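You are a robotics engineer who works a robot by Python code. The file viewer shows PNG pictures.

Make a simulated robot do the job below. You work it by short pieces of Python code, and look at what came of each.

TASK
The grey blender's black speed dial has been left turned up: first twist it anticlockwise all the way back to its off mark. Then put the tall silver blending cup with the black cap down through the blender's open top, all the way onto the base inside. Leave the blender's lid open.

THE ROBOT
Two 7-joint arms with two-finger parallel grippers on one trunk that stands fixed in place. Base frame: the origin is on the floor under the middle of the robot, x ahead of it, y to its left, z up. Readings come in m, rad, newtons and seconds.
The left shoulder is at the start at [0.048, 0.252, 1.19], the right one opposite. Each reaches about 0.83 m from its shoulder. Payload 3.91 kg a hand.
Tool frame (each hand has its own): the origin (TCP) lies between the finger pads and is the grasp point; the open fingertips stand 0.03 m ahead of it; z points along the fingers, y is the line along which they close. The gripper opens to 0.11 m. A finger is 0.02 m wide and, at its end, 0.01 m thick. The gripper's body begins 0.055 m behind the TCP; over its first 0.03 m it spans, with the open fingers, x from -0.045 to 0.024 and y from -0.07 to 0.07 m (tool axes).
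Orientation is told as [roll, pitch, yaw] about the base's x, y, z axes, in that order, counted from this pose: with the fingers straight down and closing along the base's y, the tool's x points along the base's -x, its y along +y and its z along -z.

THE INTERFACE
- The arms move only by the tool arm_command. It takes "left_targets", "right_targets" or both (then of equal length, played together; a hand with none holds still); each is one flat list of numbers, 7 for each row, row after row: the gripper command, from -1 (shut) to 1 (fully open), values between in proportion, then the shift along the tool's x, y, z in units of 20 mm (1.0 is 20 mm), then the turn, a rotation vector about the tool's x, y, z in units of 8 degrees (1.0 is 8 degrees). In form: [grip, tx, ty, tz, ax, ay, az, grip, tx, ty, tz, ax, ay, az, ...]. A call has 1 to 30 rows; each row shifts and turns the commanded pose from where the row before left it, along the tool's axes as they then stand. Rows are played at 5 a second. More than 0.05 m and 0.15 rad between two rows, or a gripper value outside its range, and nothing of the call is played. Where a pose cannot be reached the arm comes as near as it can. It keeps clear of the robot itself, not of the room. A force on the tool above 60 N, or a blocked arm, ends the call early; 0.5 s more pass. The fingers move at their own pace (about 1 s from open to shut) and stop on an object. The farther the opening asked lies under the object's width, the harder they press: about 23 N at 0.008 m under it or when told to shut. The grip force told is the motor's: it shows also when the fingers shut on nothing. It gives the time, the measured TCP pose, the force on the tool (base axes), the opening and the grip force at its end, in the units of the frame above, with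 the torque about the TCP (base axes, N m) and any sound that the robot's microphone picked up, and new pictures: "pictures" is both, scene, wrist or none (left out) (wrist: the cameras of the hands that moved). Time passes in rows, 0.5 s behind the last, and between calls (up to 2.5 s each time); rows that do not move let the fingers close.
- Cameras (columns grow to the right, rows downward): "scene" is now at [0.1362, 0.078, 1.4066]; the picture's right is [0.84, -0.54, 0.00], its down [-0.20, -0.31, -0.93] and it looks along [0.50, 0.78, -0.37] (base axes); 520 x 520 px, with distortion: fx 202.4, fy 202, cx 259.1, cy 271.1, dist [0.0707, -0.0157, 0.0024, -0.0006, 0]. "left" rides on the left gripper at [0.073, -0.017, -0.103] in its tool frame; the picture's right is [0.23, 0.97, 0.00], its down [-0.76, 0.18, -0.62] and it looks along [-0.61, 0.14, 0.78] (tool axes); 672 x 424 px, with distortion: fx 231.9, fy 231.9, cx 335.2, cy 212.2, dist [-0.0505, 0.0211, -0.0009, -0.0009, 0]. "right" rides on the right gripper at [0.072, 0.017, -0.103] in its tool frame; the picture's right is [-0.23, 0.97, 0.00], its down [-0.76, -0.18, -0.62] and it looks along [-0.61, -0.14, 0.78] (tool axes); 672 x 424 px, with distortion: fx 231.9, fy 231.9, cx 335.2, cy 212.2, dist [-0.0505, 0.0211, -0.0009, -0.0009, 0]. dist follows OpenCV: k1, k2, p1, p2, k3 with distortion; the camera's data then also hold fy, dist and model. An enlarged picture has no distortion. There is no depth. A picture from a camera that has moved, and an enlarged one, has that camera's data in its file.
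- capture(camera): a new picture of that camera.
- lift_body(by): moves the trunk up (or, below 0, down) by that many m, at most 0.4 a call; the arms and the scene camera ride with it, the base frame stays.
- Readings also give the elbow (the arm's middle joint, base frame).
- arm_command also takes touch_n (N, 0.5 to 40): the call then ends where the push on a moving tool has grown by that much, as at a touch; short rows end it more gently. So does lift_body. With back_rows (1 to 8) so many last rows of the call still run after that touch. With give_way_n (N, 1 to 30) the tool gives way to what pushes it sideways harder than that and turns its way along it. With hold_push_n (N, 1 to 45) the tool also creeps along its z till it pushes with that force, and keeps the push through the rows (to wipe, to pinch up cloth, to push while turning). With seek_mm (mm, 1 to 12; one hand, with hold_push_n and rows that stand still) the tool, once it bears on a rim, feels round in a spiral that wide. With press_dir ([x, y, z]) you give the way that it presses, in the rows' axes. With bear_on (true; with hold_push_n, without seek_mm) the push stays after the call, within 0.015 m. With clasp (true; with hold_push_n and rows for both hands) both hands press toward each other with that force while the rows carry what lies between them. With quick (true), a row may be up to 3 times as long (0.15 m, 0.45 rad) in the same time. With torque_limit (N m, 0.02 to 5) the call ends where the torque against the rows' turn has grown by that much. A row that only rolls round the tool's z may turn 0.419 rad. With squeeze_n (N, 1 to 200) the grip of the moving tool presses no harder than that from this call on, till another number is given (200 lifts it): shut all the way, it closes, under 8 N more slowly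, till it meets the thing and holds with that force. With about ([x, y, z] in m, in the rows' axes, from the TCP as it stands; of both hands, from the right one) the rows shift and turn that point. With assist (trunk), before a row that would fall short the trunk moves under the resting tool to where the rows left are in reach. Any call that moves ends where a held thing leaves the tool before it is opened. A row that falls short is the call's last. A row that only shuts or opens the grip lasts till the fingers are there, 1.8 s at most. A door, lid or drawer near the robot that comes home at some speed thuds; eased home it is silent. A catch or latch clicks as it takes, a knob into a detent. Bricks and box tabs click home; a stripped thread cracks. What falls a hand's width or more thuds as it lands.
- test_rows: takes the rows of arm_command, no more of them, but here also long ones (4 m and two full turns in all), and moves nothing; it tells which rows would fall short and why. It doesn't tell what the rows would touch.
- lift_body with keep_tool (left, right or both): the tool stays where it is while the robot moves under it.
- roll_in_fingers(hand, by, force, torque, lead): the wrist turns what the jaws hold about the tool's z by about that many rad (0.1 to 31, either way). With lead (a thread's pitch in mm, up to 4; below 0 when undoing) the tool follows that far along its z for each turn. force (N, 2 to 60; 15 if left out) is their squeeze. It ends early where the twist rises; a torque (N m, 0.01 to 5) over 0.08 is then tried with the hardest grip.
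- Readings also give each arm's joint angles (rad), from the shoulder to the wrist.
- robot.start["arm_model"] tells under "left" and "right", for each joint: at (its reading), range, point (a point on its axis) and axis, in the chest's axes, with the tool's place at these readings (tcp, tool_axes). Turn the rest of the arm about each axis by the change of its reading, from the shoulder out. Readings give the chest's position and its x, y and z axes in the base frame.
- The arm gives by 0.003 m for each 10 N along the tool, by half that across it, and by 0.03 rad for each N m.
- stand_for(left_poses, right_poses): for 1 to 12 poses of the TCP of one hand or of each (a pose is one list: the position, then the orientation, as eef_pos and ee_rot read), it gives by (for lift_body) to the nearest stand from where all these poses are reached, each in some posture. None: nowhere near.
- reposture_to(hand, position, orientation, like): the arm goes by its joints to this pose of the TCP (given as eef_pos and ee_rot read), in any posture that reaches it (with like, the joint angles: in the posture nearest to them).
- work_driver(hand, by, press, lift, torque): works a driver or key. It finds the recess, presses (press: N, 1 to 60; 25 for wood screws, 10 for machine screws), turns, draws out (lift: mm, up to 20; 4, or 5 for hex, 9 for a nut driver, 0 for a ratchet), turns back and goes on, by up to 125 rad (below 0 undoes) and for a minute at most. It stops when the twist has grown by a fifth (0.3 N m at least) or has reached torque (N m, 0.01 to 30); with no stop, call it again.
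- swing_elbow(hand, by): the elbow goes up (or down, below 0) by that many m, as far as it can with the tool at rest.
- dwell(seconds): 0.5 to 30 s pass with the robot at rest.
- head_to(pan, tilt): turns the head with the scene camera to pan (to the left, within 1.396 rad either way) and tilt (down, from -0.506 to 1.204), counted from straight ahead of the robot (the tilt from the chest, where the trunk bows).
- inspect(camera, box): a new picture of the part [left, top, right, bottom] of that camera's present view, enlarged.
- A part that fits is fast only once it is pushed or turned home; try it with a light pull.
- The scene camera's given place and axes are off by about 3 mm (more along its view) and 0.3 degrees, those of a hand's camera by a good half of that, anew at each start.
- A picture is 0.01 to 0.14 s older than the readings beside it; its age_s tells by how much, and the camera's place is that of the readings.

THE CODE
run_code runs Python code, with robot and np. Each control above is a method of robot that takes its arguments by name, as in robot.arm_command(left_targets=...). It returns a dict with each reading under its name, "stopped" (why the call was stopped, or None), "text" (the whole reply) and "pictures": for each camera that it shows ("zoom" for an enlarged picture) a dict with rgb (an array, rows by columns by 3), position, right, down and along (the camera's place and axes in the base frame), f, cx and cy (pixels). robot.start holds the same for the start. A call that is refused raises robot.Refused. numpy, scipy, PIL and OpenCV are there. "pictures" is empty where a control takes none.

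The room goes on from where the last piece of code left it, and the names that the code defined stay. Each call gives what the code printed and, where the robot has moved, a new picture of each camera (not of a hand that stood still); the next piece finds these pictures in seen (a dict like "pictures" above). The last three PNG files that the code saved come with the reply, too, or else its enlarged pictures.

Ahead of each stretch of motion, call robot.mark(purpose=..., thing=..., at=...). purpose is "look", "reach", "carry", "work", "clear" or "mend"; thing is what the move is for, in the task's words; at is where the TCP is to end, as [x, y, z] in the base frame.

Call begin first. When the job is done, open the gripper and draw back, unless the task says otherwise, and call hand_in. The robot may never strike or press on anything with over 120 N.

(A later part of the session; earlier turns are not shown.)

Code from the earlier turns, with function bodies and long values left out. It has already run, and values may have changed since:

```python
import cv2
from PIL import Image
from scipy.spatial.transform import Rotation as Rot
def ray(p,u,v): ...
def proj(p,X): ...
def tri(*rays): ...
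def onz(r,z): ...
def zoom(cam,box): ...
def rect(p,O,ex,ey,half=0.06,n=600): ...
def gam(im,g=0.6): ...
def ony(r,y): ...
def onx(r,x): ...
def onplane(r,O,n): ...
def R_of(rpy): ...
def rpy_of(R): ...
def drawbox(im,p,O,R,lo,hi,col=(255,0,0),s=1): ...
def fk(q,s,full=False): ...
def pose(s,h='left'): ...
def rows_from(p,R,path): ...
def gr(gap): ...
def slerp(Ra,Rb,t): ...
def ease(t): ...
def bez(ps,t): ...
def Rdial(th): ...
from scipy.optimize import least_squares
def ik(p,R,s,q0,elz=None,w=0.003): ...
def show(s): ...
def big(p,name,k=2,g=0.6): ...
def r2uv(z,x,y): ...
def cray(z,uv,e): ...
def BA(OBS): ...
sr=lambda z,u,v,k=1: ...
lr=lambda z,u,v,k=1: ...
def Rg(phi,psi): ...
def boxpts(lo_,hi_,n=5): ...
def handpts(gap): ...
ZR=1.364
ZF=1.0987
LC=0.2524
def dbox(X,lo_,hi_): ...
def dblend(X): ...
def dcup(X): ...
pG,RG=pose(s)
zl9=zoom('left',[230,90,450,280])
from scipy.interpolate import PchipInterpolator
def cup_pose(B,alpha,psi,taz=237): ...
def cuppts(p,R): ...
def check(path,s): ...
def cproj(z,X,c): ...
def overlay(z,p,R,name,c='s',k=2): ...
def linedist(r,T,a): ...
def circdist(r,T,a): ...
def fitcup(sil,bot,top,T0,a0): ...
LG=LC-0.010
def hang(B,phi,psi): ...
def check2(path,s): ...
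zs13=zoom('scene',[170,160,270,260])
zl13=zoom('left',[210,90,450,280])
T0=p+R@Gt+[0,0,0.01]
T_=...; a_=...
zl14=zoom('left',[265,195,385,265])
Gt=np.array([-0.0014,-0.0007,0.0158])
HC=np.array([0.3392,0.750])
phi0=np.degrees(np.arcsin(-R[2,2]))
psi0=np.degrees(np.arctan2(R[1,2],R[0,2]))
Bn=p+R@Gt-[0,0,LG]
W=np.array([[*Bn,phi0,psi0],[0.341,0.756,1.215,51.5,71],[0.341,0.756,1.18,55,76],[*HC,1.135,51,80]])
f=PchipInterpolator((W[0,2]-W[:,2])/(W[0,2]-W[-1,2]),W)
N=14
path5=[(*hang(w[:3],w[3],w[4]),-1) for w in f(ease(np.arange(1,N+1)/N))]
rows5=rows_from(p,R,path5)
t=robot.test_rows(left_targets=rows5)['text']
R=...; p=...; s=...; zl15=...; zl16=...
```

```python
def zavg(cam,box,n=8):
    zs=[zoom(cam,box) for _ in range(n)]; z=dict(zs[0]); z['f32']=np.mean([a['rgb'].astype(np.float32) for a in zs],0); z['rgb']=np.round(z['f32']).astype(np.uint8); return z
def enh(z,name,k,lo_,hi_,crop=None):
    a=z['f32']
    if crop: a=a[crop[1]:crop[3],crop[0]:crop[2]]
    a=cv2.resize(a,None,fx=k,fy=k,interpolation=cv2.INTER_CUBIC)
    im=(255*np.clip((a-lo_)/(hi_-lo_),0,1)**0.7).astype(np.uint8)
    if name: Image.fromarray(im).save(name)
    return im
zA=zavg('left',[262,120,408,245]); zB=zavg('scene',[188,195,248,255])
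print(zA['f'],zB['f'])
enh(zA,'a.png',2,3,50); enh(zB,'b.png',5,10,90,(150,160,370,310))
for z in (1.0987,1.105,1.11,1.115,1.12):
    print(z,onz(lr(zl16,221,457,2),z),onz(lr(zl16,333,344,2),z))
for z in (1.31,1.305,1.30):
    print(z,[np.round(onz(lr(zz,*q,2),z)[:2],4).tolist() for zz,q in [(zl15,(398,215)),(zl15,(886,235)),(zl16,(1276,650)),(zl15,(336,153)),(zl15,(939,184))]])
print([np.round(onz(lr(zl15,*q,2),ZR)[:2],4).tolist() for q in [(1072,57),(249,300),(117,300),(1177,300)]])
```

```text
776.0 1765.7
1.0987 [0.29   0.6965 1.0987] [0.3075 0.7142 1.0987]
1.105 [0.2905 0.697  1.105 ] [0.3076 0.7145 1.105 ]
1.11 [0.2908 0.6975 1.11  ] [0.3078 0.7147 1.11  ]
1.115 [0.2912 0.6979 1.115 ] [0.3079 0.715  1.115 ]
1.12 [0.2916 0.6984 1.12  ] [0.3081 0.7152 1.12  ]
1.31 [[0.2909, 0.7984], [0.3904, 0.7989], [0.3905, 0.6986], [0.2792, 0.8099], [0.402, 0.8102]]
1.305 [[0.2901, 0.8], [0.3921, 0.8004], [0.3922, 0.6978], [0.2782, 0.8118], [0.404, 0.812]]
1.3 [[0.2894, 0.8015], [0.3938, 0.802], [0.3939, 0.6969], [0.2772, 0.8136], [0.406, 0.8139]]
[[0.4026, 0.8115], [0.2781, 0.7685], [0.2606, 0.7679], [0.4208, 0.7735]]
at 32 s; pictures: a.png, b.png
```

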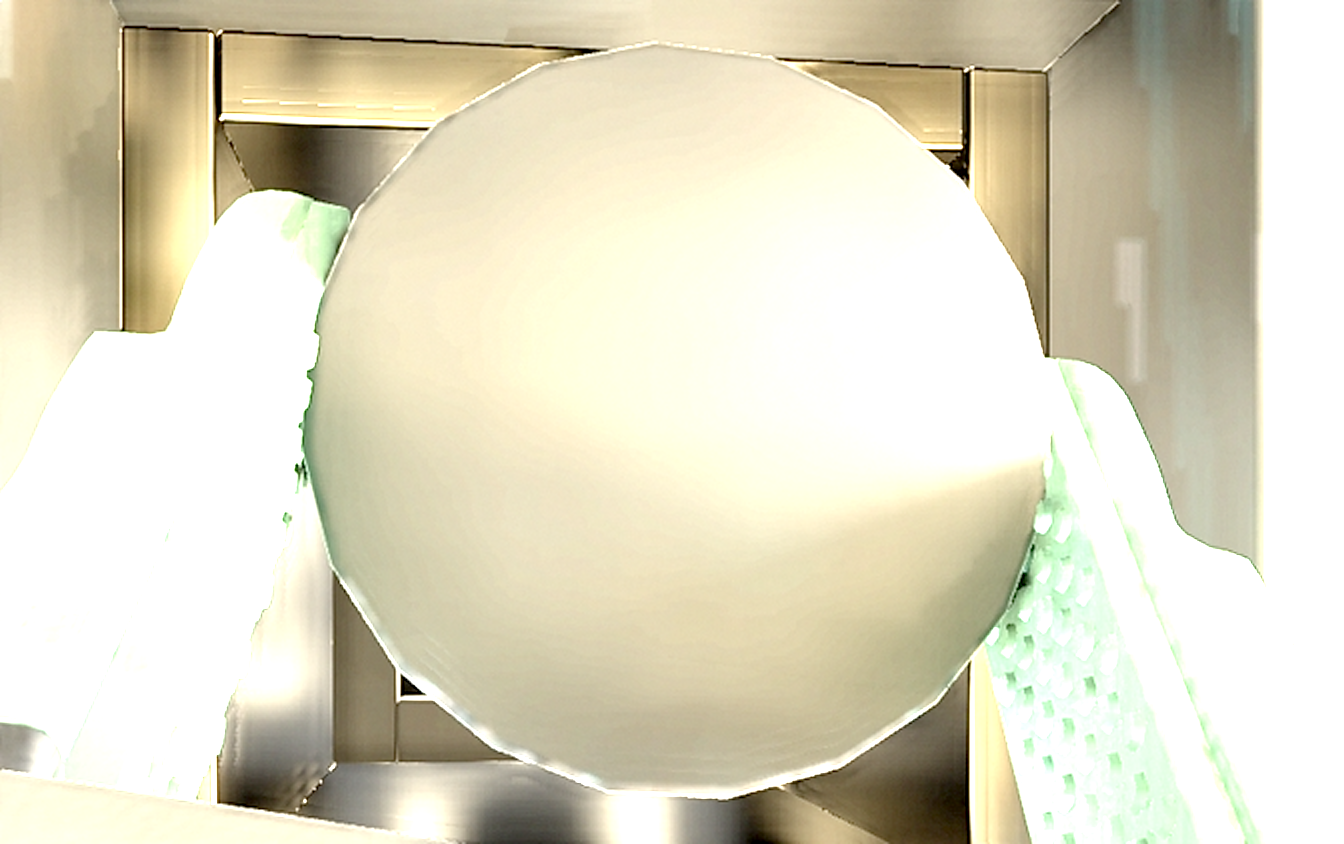

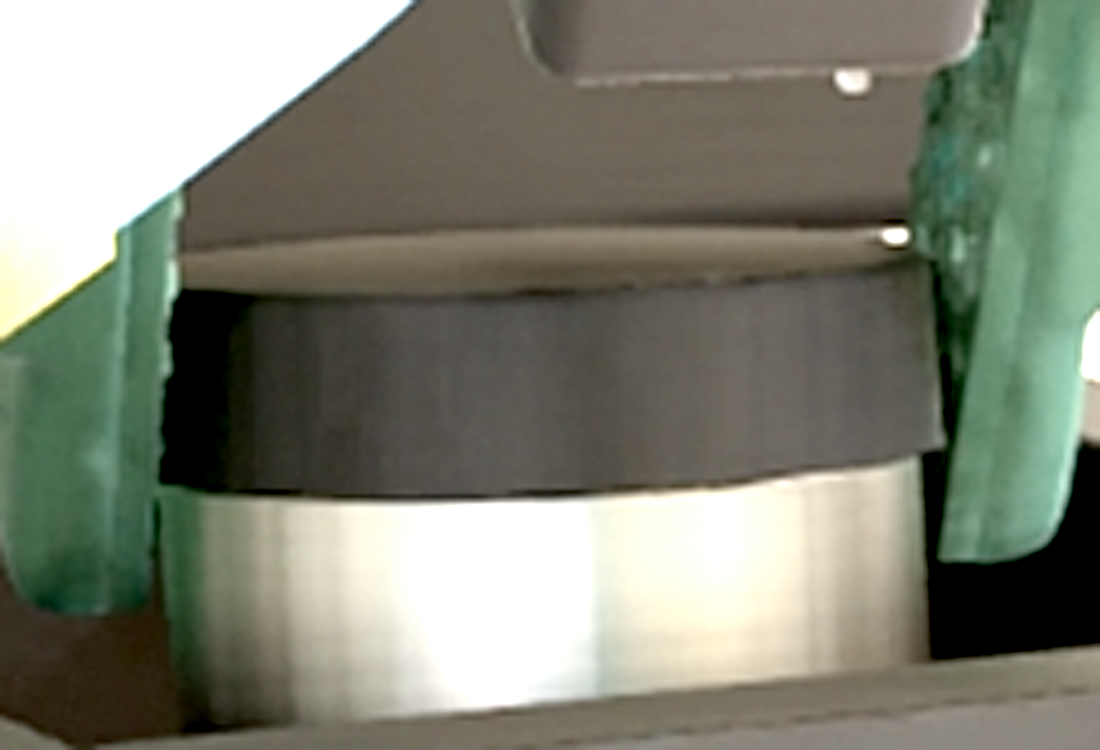

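```python
from scipy.ndimage import gaussian_filter, map_coordinates
def vedge(g,u,v0,sg,w=2.5):
    vs=np.arange(v0-w,v0+w,0.05); d=sg*map_coordinates(g,[vs,np.full_like(vs,u)],order=3); return vs[d.argmax()],d.max()
gy=gaussian_filter(zB['f32'].mean(2),(0.8,1.2),order=(1,0))
def c2z(x,y): return 150+(x+.5)/5-.5,160+(y+.5)/5-.5
def curve(pts,sg):
    pts=np.array([c2z(*q) for q in pts]); us=np.arange(pts[0,0],pts[-1,0],3.)
    return np.array([(u,vedge(gy,u,np.interp(u,pts[:,0],pts[:,1]),sg)[0]) for u in us])
low=curve([(180,487),(270,498),(450,501),(650,491),(800,475),(910,457)],1)
near=curve([(195,286),(290,296),(470,294),(700,283),(880,262)],-1)
far=curve([(200,254),(300,240),(500,230),(700,225),(860,228)],1)
sil=[(656,42),(778,59),(882,107),(968,184),(1023,277),(1006,617),(938,704),(838,769),(722,799),(604,792),(494,750),(399,671),(333,570),(545,63),(441,122),(360,210)]
def polyfit_cap(use):
    def un(x):
        a=np.array([x[3],x[4],1.]); a/=np.linalg.norm(a); u=np.cross([0,1,0],a); u/=np.linalg.norm(u); return x[:3],a,u,np.cross(a,u)
    def ring(x,h,rad):
        T,a,u,v=un(x); t=x[5]+np.arange(20)*np.pi/10
        return T+h*a+rad*(np.outer(np.cos(t),u)+np.outer(np.sin(t),v))
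    def vres(uv,pts,lower):
        i0,i1=uv[:,0].argmin(),uv[:,0].argmax(); line=np.interp(uv[:,0],uv[[i0,i1],0],uv[[i0,i1],1])
        m=(uv[:,1]>=line-1e-9) if lower else (uv[:,1]<=line+1e-9); w=uv[m]; w=w[w[:,0].argsort()]
        return pts[:,1]-np.interp(pts[:,0],w[:,0],w[:,1])
    def f(x):
        r=[]; rad=0.0314
        uv=cproj(zA,ring(x,0,rad),'l')
        for q in sil:
            q=(np.array(q)+.5)/2-.5; d=uv-q; r+=list(d[np.linalg.norm(d,axis=1).argmin()]/(0.6 if 'h' in use else 6))
        off=x[6:8]
        wl=0.2 if 'l' in use else 20; wt=0.3 if 't' in use else 30
        r+=list(vres(cproj(zB,ring(x,-x[8],rad),'s')+off,low,True)/wl)
        uv=cproj(zB,ring(x,0,rad-0.0003),'s')+off
        r+=list(vres(uv,near,True)/wt)+list(vres(uv,far,False)/wt)+list(off/2)
        r.append((cproj(zB,ring(x,-x[8],rad),'s')[:,0].max()+off[0]-c2z(942,445)[0])/0.5)
        return np.array(r)
    best=min((least_squares(f,np.r_[p+R@Gt+[0,0,.009],0,0,ph,0,0,0.0145],x_scale=[.001]*3+[.01]*3+[1,1,.001]) for ph in (0,0.1,0.2)),key=lambda z:z.cost)
    T,a,_,_=un(best.x); print(use,round(best.cost,1),T,a,best.x[5:],'foot',T-LC*a,R.T@a,np.degrees(np.arcsin(-(R.T@a)[2])))
    return T,a
for use in ('h','l','t','hlt'): T_,a_=polyfit_cap(use)
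```

```text
h 51.0 [0.3398 0.7509 1.3885] [-0.0011  0.0236  0.9997] [ 0.0857 -2.2678  0.2203  0.0149] foot [0.3401 0.7449 1.1362] [ 0.648  -0.0084 -0.7616] 49.604152711304195
l 45.4 [0.3398 0.751  1.3884] [-0.0083  0.0357  0.9993] [ 0.0859 -1.6318 -0.0258  0.0152] foot [0.3419 0.742  1.1362] [ 0.656  -0.0176 -0.7545] 48.98571877968404
t 52.7 [0.3397 0.751  1.3887] [0.0019 0.0525 0.9986] [ 0.087  -3.4476  1.2267  0.0164] foot [0.3392 0.7377 1.1367] [ 0.6698 -0.0107 -0.7424] 47.93947143342455
hlt 208.5 [0.3398 0.751  1.3889] [0.002  0.0512 0.9987] [ 0.0834 -3.3521  1.588   0.0155] foot [0.3393 0.738  1.1368] [ 0.6689 -0.0103 -0.7433] 48.01437968429359
at 32 s; pictures: none, as the robot has not moved
```

```python
def capfit(pics,p,R,ph0=None,inh=49):
    a0=R@np.array([np.cos(np.radians(inh)),0,-np.sin(np.radians(inh))]); u0=R[:,1]; v0=np.cross(a0,u0)
    def ring(x):
        Q_=Rot.from_rotvec(x[3]*u0+x[4]*v0); t=x[5]+np.arange(21)*np.pi/10
        return x[:3]+0.0314*(np.outer(np.cos(t),Q_.apply(u0))+np.outer(np.sin(t),Q_.apply(v0))),Q_.apply(a0)
    out=[]
    for ph in ph0:
        x=np.r_[p+R@Tt,0,0,ph]
        for w in (12,6,3,2.5):
            D=[]
            for z in pics:
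                im=z.get('f32',z['rgb'].astype(np.float32)); g=gaussian_filter(im[...,0],0.9); green=gaussian_filter(((im[...,1]-im[...,0])>0.12*im[...,0]+1).astype(float),3)
                uv=cproj(z,ring(x)[0],'l'); I=[];Pn=[]
                for i in range(20):
                    e=uv[i+1]-uv[i]; n=np.array([e[1],-e[0]])/np.linalg.norm(e)
                    for t in np.linspace(.12,.88,14):
                        c=uv[i]+t*e
                        if not(14<c[0]<im.shape[1]-14 and 14<c[1]<im.shape[0]-14) or green[int(c[1]),int(c[0])]>0.03: continue
                        ss=np.arange(-w,w,.05); q=c+ss[:,None]*n; d=np.abs(np.gradient(map_coordinates(g,[q[:,1],q[:,0]],order=3,prefilter=False)))
                        k=d.argmax()
                        if 2<k<len(ss)-3 and d[k]/.05>1.5: I.append(i);Pn.append(q[k])
                D.append((z,np.array(I),np.array(Pn)))
            def f(x):
                X=ring(x)[0]; r=[]
                for z,I,Pn in D:
                    uv=cproj(z,X,'l'); e=uv[I+1]-uv[I]; d=Pn-uv[I]; r.append((e[:,0]*d[:,1]-e[:,1]*d[:,0])/np.linalg.norm(e,axis=1))
                return np.concatenate(r)
            zz=least_squares(f,x,x_scale=[.001]*3+[.01]*3,loss='cauchy',f_scale=0.4 if w<4 else 2); x=zz.x
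        out.append((np.median(np.abs(zz.fun)),len(zz.fun),x))
    m,n,x=min(out,key=lambda o:o[0]); a=ring(x)[1]
    print(round(m,2),n,'T',x[:3],'a',a,'ph',round(x[5],3),'foot',x[:3]-LC*a,'tool',R.T@a,round(np.degrees(np.arcsin(-(R.T@a)[2])),2))
    return x[:3],a
Tt=R.T@(T_-p)
tiles=[zavg('left',b,4) for b in ([275,120,395,195],[275,172,395,247])]
capfit([zA],p,R,(0,.1,.2)); Tn,an=capfit(tiles,p,R,(0,.1,.2))
print('known 54.9'); capfit([zl9],pG,RG,(0,.1,.2),52)
big(tiles[0],'a.png',1)
```

```text
0.14 197 T [0.3395 0.751  1.3891] a [-0.0009  0.0501  0.9987] ph -0.045 foot [0.3397 0.7384 1.137 ] tool [ 0.6676 -0.013  -0.7444] 48.11
0.17 192 T [0.3396 0.751  1.3887] a [-0.0094  0.0471  0.9988] ph -0.045 foot [0.342  0.7391 1.1365] tool [ 0.6642 -0.0208 -0.7472] 48.35
known 54.9
0.03 206 T [0.516  0.569  1.2363] a [-0.0093  0.0008  1.    ] ph 0.353 foot [0.5183 0.5688 0.9839] tool [ 0.5699 -0.0049 -0.8217] 55.25
at 32 s; pictures: a.png
```

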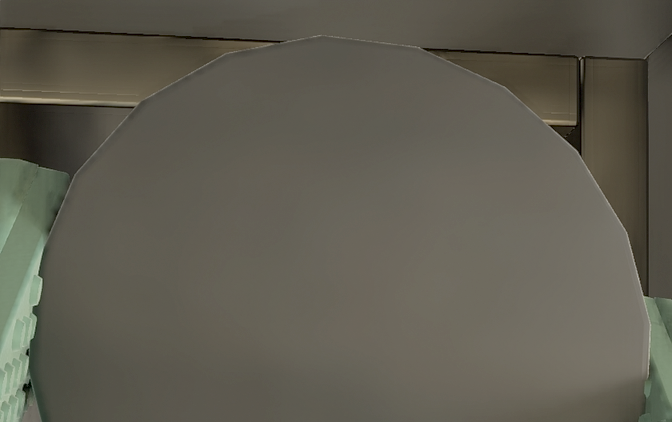

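```python
SC=np.array([0.3408,0.7489])
a_=np.array([0.0,0.050,1]); a_/=np.linalg.norm(a_); T_=np.array([0.3396,0.751,1.3885])
Tt=R.T@(T_-p); At=R.T@a_; Bt=Tt-LC*At
Rv=Rot.from_rotvec(np.cross(a_,[0,0,1])).as_matrix()@R
def at_foot(z): return np.r_[SC,z]-Rv@Bt
p6=at_foot(1.124)
path6=[(p+(p6-p)*t,slerp(R,Rv,t),-1) for t in (0.25,0.5,0.75,1)]+[(at_foot(z),Rv,-1) for z in np.arange(1.121,1.0925,-0.003)]
rows6=rows_from(p,R,path6); t=robot.test_rows(left_targets=rows6)['text']; print(t)
print([round(dblend(p_+handpts(.063)@R_.T),4) for p_,R_,g in path6])
if 'every row' in t:
    robot.mark(purpose='carry',thing='the tall silver blending cup with the black cap',at=at_foot(1.0987).tolist())
    s=robot.arm_command(left_targets=rows6,touch_n=5,pictures='none'); show(s)
    p,R=pose(s); print('foot',p+R@Bt)
    zA=zavg('left',[262,120,408,245],4); capfit([zA],p,R,(0,.1,.2)); big(zA,'a.png',2,0.45)
    zs17=zoom('scene',[175,180,265,270]); big(zs17,'c.png')
```

```text
every row is in reach
[np.float64(0.0188), np.float64(0.0179), np.float64(0.0163), np.float64(0.0152), np.float64(0.0144), np.float64(0.0142), np.float64(0.0142), np.float64(0.0133), np.float64(0.0126), np.float64(0.0121), np.float64(0.0091), np.float64(0.0061), np.float64(0.0031), np.float64(0.0001)]
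stopped stopped in row 14 (left hand): the force on the tool changed by as much as was asked; the commanded pose now lies on the row's line, as far along as the tool got
time_s: 35.6
left_eef_pos: [0.3399, 0.7382, 1.359]
left_ee_rot: [-0.014, 0.73, -1.759]
left_wrist_force: [0.1, 0.6, -3.2]
left_wrist_torque: [-0.02, -0.05, -0.02]
left_finger_gap: 0.0617
left_gripper_force: 20.7
left_joint angles: [2.604, 1.389, -1.822, 1.365, -2.311, 1.909, 0.977]
left_elbow: [0.0699, 0.5728, 1.32]
left joints allow a turn about the tool's z of: [4.014, -2.094]
trunk travel left (down, up): [-0.508, 0.007]
chest position: [-0.0103, 0.0011, 1.2575]
chest axes: [[0.9883, 0.0, -0.1522], [0.0, 1.0, -0.0001], [0.1522, 0.0001, 0.9883]]
head pan, tilt: [0.998, 0.375]
stopped in row 14 (left hand): the force on the tool changed by as much as was asked; the commanded pose now lies on the row's line, as far along as the tool got
foot [0.342  0.7481 1.1038]
0.26 161 T [0.3395 0.7477 1.355 ] a [-0.0186 -0.0646  0.9977] ph -0.038 foot [0.3442 0.764  1.1031] tool [ 0.6155 -0.0172 -0.788 ] 52.0
at 36 s; pictures: scene, left, a.png, c.png
```

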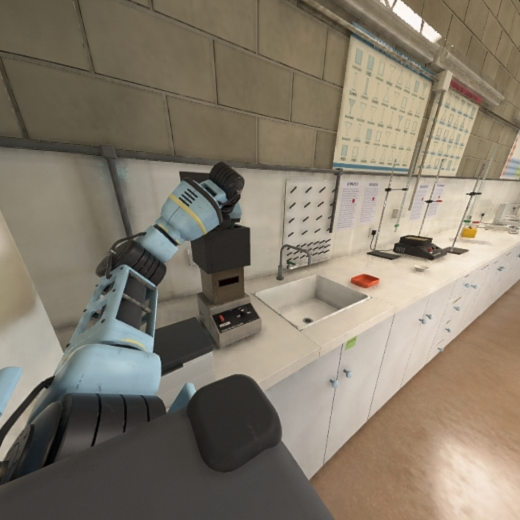

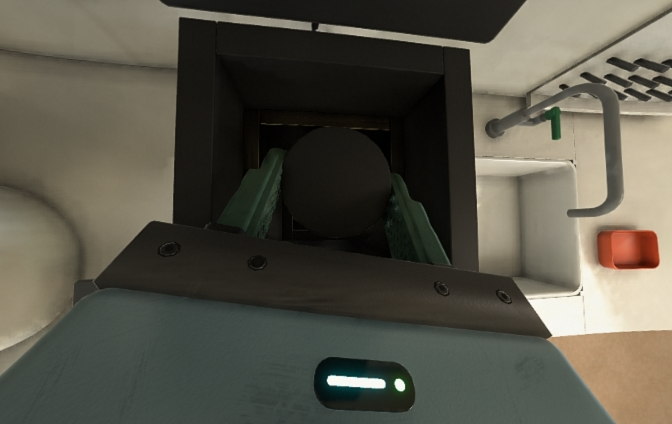

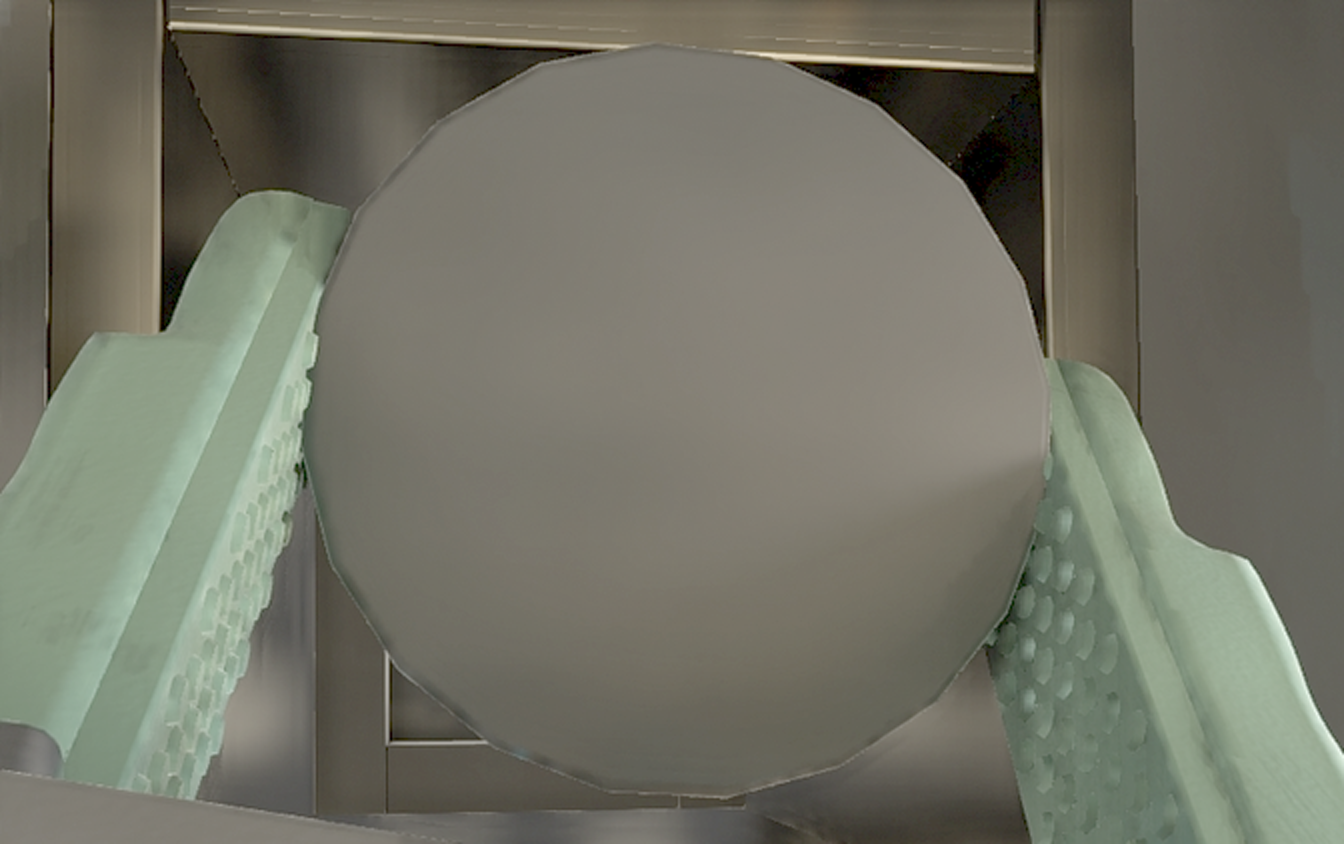

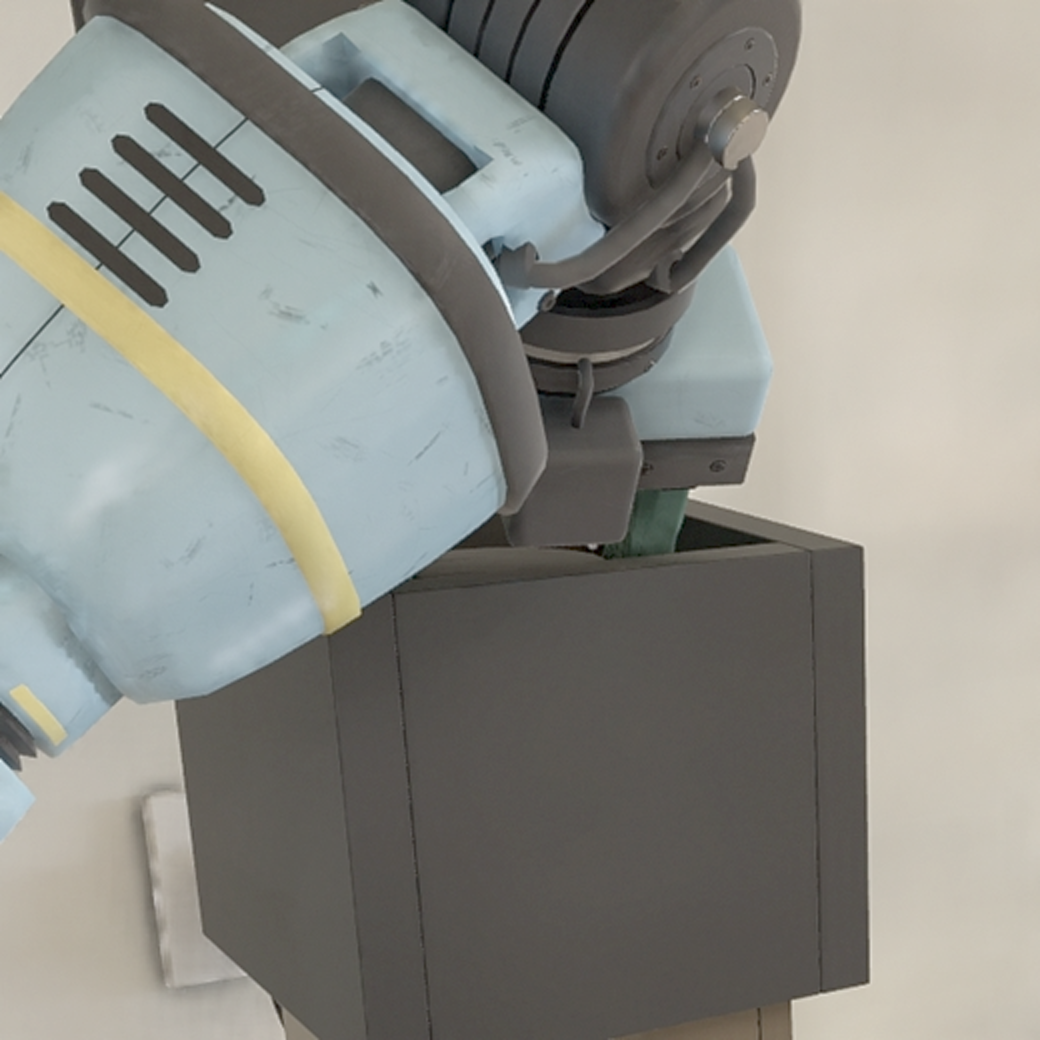

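```python
tiles2=[zavg('left',b,6) for b in ([275,120,395,195],[275,172,395,247])]
capfit(tiles2,p,R,(0,.1,.2))
Image.fromarray(np.vstack([np.hstack([enh(a,None,1,3,90),enh(b,None,1,3,90)]) for a,b in zip(tiles,tiles2)])).save('a.png')
for z in (1.0987,1.105,1.11,1.115,1.12):
    print(z,[np.round(onz(lr(zA,*q,2),z)[:2],4).tolist() for q in [(315,812),(745,807),(391,739),(386,812),(679,808)]])
for z in (1.31,1.305): print(z,[np.round(onz(lr(zA,*q,2),z)[:2],4).tolist() for q in [(165,32),(1040,73),(50,32),(1133,73)]])
zC=zavg('left',[280,205,360,255],8); enh(zC,'b.png',2,2,50);
```

```text
0.26 162 T [0.3394 0.748  1.356 ] a [-0.0023 -0.0071  1.    ] ph 0.261 foot [0.34   0.7498 1.1036] tool [ 0.6613 -0.0114 -0.75  ] 48.59
1.0987 [[0.2883, 0.6978], [0.3934, 0.6973], [0.3063, 0.7151], [0.3051, 0.6975], [0.3767, 0.6973]]
1.105 [[0.2888, 0.6982], [0.3922, 0.6978], [0.3065, 0.7152], [0.3054, 0.6979], [0.3758, 0.6978]]
1.11 [[0.2893, 0.6986], [0.3912, 0.6981], [0.3066, 0.7154], [0.3055, 0.6983], [0.375, 0.6981]]
1.115 [[0.2897, 0.6989], [0.3903, 0.6985], [0.3068, 0.7155], [0.3057, 0.6987], [0.3743, 0.6985]]
1.12 [[0.2901, 0.6993], [0.3893, 0.6989], [0.307, 0.7156], [0.3059, 0.699], [0.3735, 0.6989]]
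1.31 [[0.2892, 0.7974], [0.3887, 0.7982], [0.2773, 0.7967], [0.4003, 0.7988]]
1.305 [[0.2883, 0.7995], [0.3907, 0.8003], [0.2761, 0.7988], [0.4027, 0.8009]]
at 36 s; pictures: a.png, b.png
```

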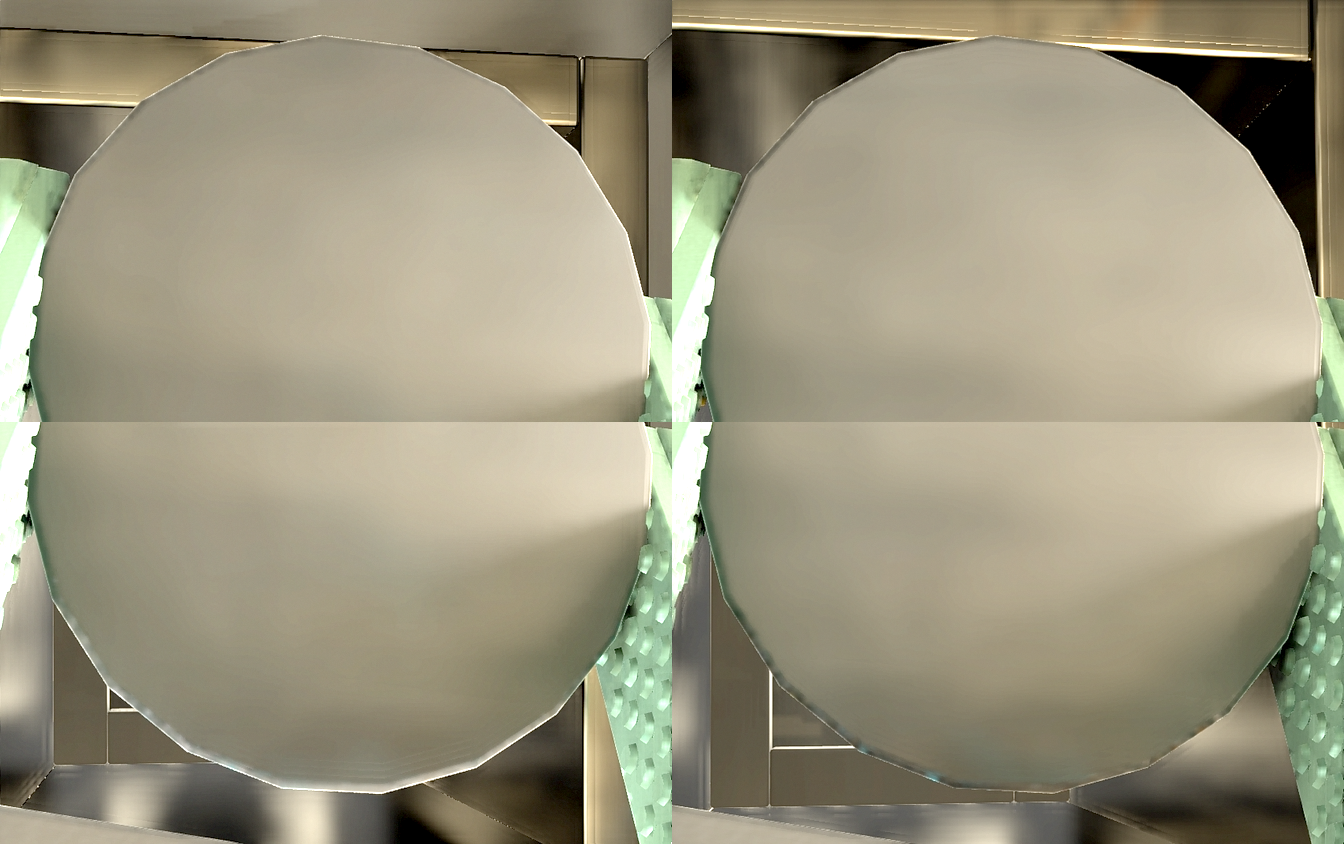

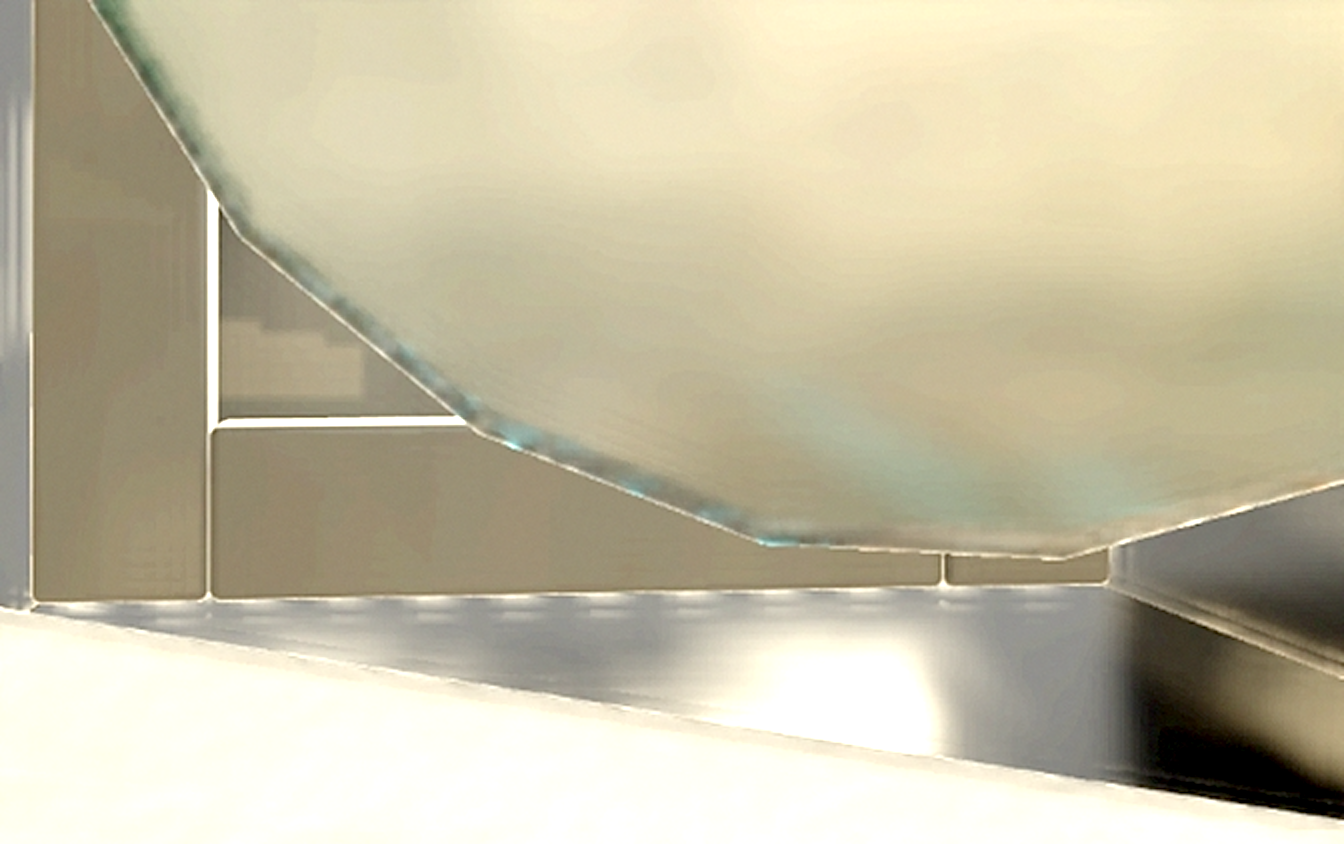

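```python
pe=p+[0.0005,0.0003,-0.004]
robot.mark(purpose='carry',thing='the tall silver blending cup with the black cap',at=pe.tolist())
s=robot.arm_command(left_targets=rows_from(p,R,[(p+(pe-p)*t,R,-1) for t in (0.4,0.75,1,1,1)]),pictures='none'); show(s)
p,R=pose(s); print('foot',p+R@Bt, p-pe)
print([(g,round(dblend(p+handpts(g)[:500]@R.T),4)) for g in (0.07,0.074,0.078)])
zs18=zoom('scene',[190,195,260,265]); big(zs18,'c.png')
```

```text
stopped None
time_s: 36.7
left_eef_pos: [0.3384, 0.7354, 1.3582]
left_ee_rot: [-0.012, 0.734, -1.76]
left_wrist_force: [-0.9, 1.3, 5.4]
left_mean force: [-1.13, 0.79, 6.13]
left_wrist_torque: [0.06, 0.03, -0.01]
left_finger_gap: 0.0617
left_gripper_force: 20.9
left_joint angles: [2.601, 1.393, -1.822, 1.375, -2.314, 1.908, 0.981]
left_elbow: [0.071, 0.5741, 1.3181]
left joints allow a turn about the tool's z of: [4.014, -1.92]
trunk travel left (down, up): [-0.508, 0.007]
chest position: [-0.0107, 0.0001, 1.2573]
chest axes: [[0.9885, 0.0001, -0.1511], [0.0, 1.0, 0.0004], [0.1511, -0.0004, 0.9885]]
head pan, tilt: [0.998, 0.375]
foot [0.3411 0.7462 1.103 ] [-0.002  -0.0031  0.0032]
[(0.07, np.float64(0.0085)), (0.074, np.float64(0.0065)), (0.078, np.float64(0.0046))]
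at 37 s; pictures: scene, c.png
```

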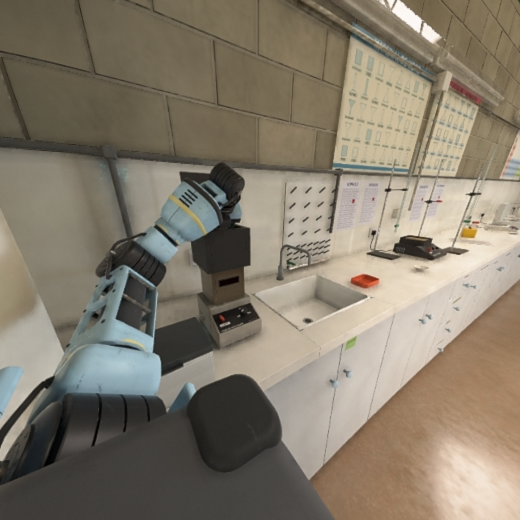

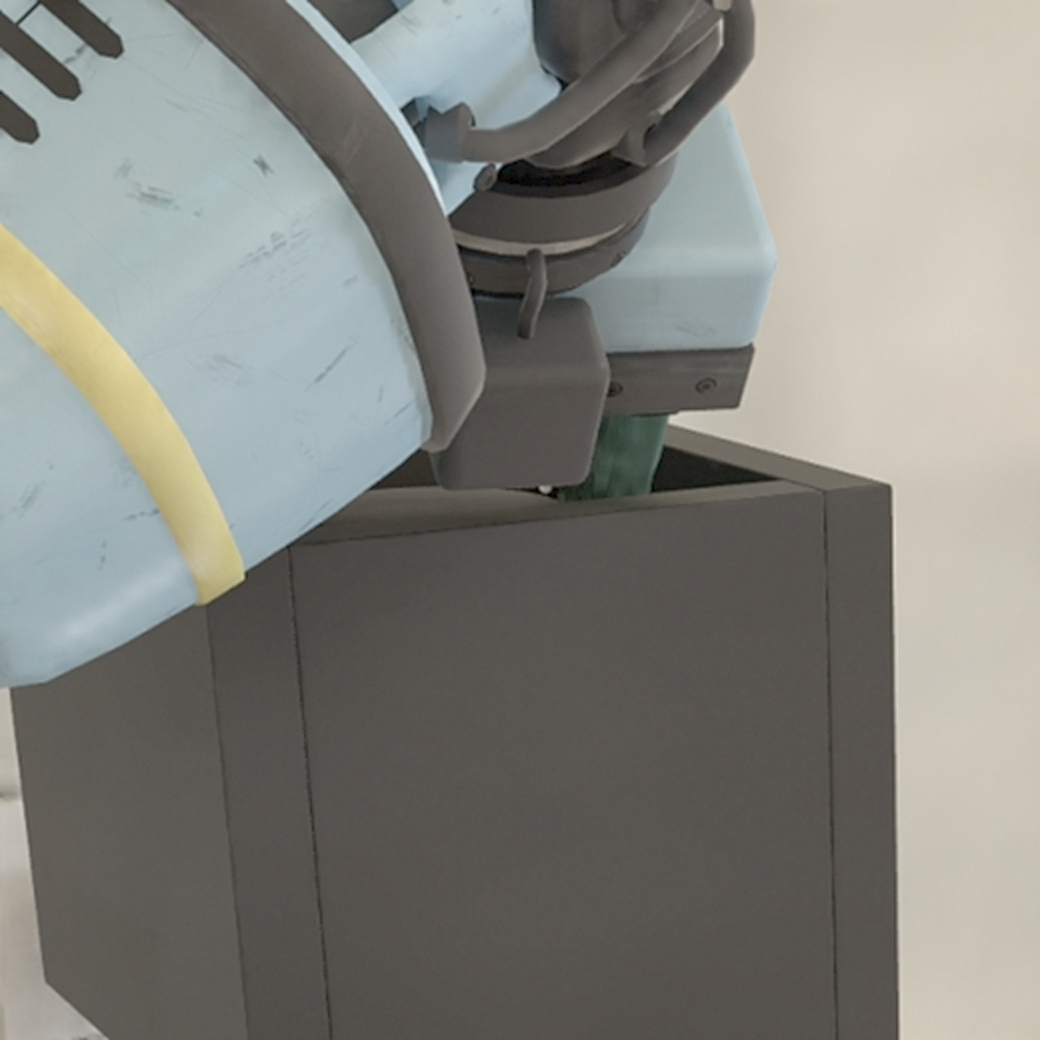

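```python
zD=zavg('left',[280,205,360,255],8); enh(zD,'b.png',2,2,50)
for z in (1.103,1.108,1.113,1.118):
    a,b=onz(lr(zC,31,604,2),z),onz(lr(zC,1112,585,2),z); print(z,a,b,np.linalg.norm(a-b))
zE=zavg('scene',[200,262,256,318],4); big(zE,'c.png')
tiles3=[zavg('left',b,6) for b in ([275,120,395,195],[275,172,395,247])]
capfit(tiles3,p,R,(0,.1,.2));
```

```text
1.103 [0.2885 0.6971 1.103 ] [0.3929 0.6972 1.103 ] 0.10440406521427116
1.108 [0.2889 0.6974 1.108 ] [0.3919 0.6976 1.108 ] 0.1030250982747876
1.113 [0.2893 0.6978 1.113 ] [0.3909 0.698  1.113 ] 0.1016461313353041
1.118 [0.2897 0.6982 1.118 ] [0.39   0.6983 1.118 ] 0.1002671643958205
0.13 174 T [0.3393 0.7463 1.356 ] a [ 0.0056 -0.0024  1.    ] ph -0.043 foot [0.3379 0.7469 1.1036] tool [ 0.6689 -0.003  -0.7434] 48.02
at 37 s; pictures: b.png, c.png
```

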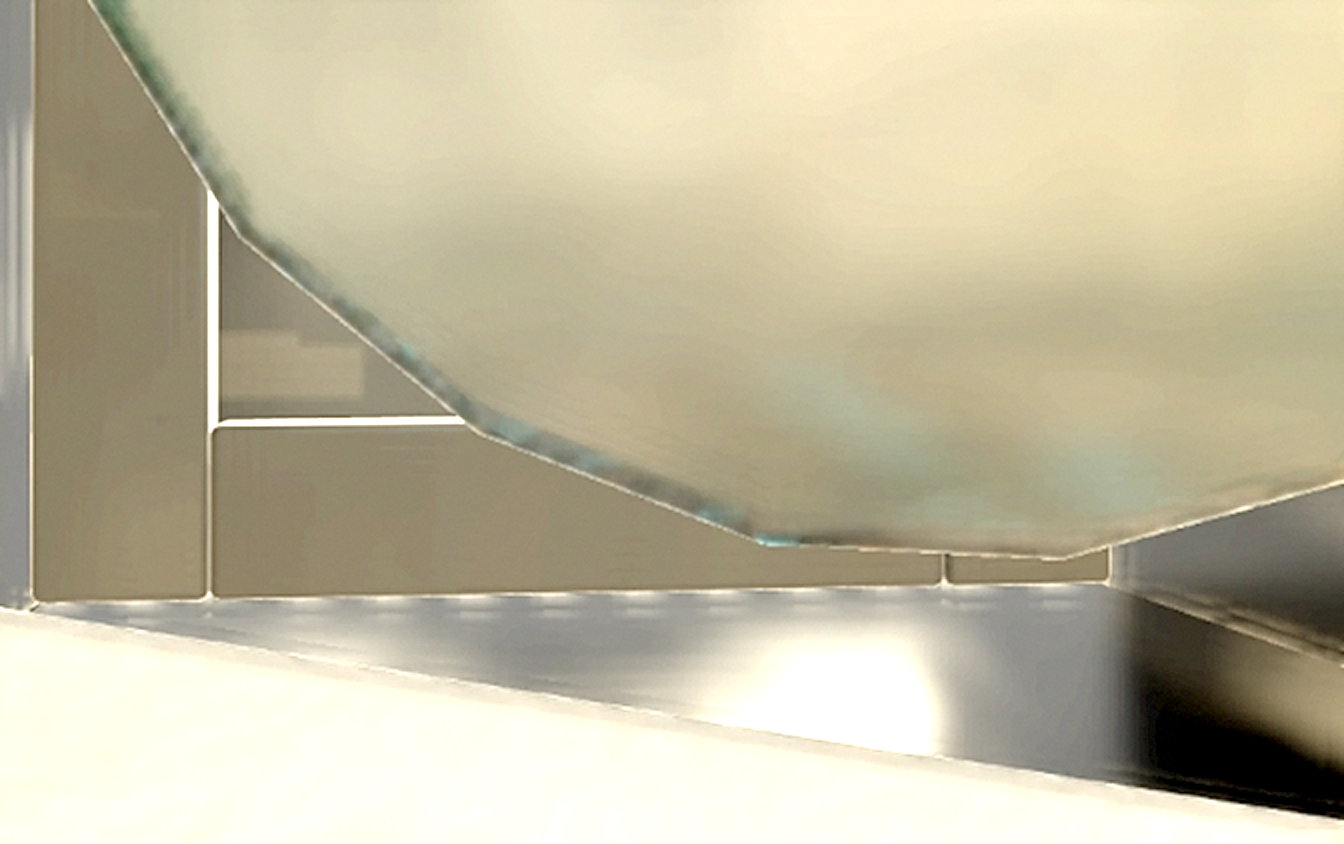

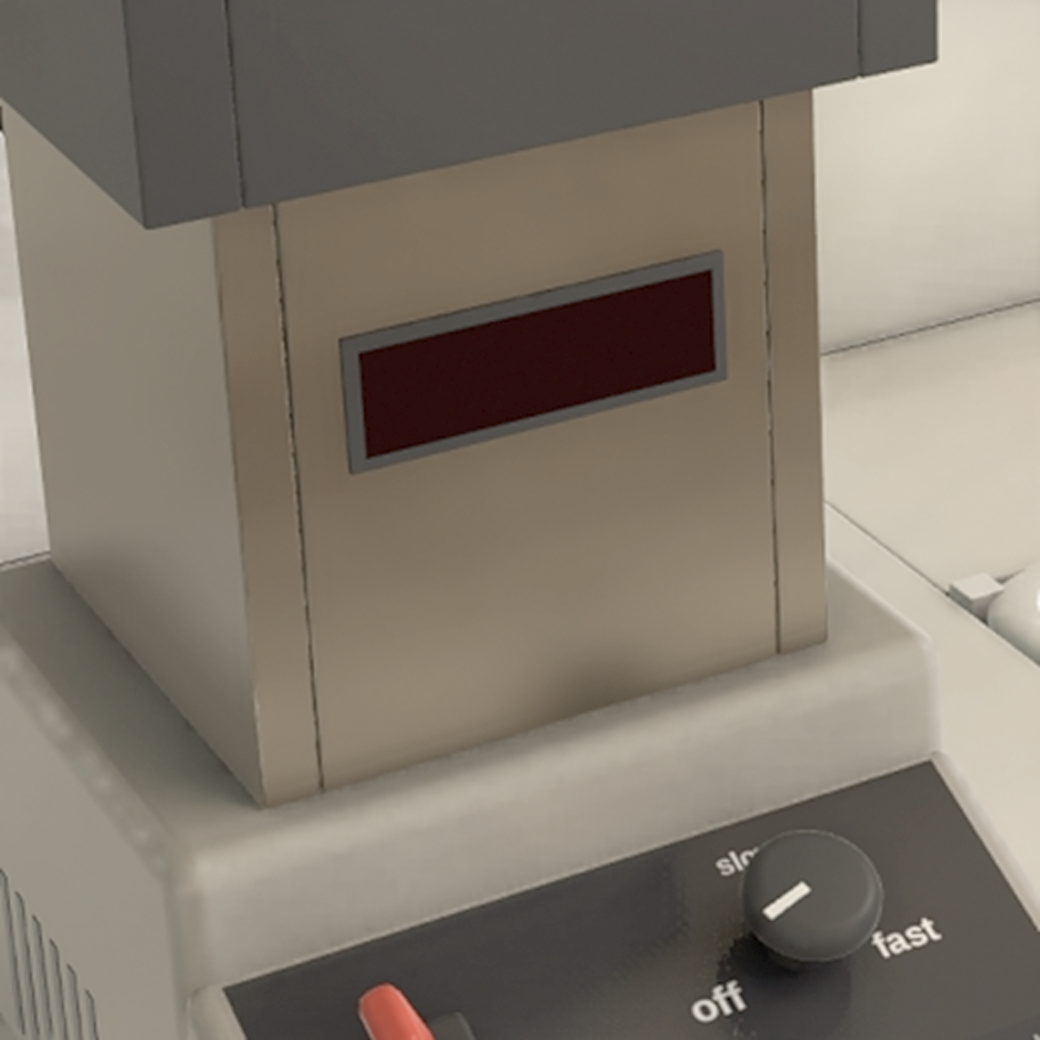

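```python
g=gr(0.074)
pu=p+[-0.004,-0.022,0.05]
pend=np.array([0.315,0.60,1.46])
pathU=[(p,R,g),(p+[0,0,0.002],R,g)]+[(p+(pu-p)*t,R,g) for t in (0.2,0.45,0.75,1)]
t=robot.test_rows(left_targets=rows_from(p,R,pathU))['text']; print(t)
if 'every row' in t:
    robot.mark(purpose='clear',thing='the tall silver blending cup with the black cap',at=pend.tolist())
    s=robot.arm_command(left_targets=rows_from(p,R,pathU),pictures='none'); show(s)
    p,R=pose(s)
    zF=zavg('left',[240,140,390,250],6); big(zF,'a.png',2,0.45)
    zG=zavg('left',[275,190,355,245],8); enh(zG,'b.png',2,2,70)
```

```text
every row is in reach
stopped None
time_s: 39.6
left_eef_pos: [0.3358, 0.7163, 1.4045]
left_ee_rot: [-0.011, 0.732, -1.757]
left_wrist_force: [0.0, -0.2, 0.2]
left_wrist_torque: [0.03, -0.01, 0.02]
left_finger_gap: 0.0734
left_gripper_force: 0.1
left_joint angles: [2.635, 1.309, -1.768, 1.33, -2.32, 1.998, 0.944]
left_elbow: [0.0825, 0.5648, 1.3402]
left joints allow a turn about the tool's z of: [4.014, -1.92]
trunk travel left (down, up): [-0.507, 0.007]
chest position: [-0.0102, 0.0005, 1.2572]
chest axes: [[0.9884, 0.0, -0.1518], [0.0, 1.0, 0.0], [0.1518, 0.0, 0.9884]]
head pan, tilt: [0.998, 0.375]
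at 40 s; pictures: scene, left, a.png, b.png
```

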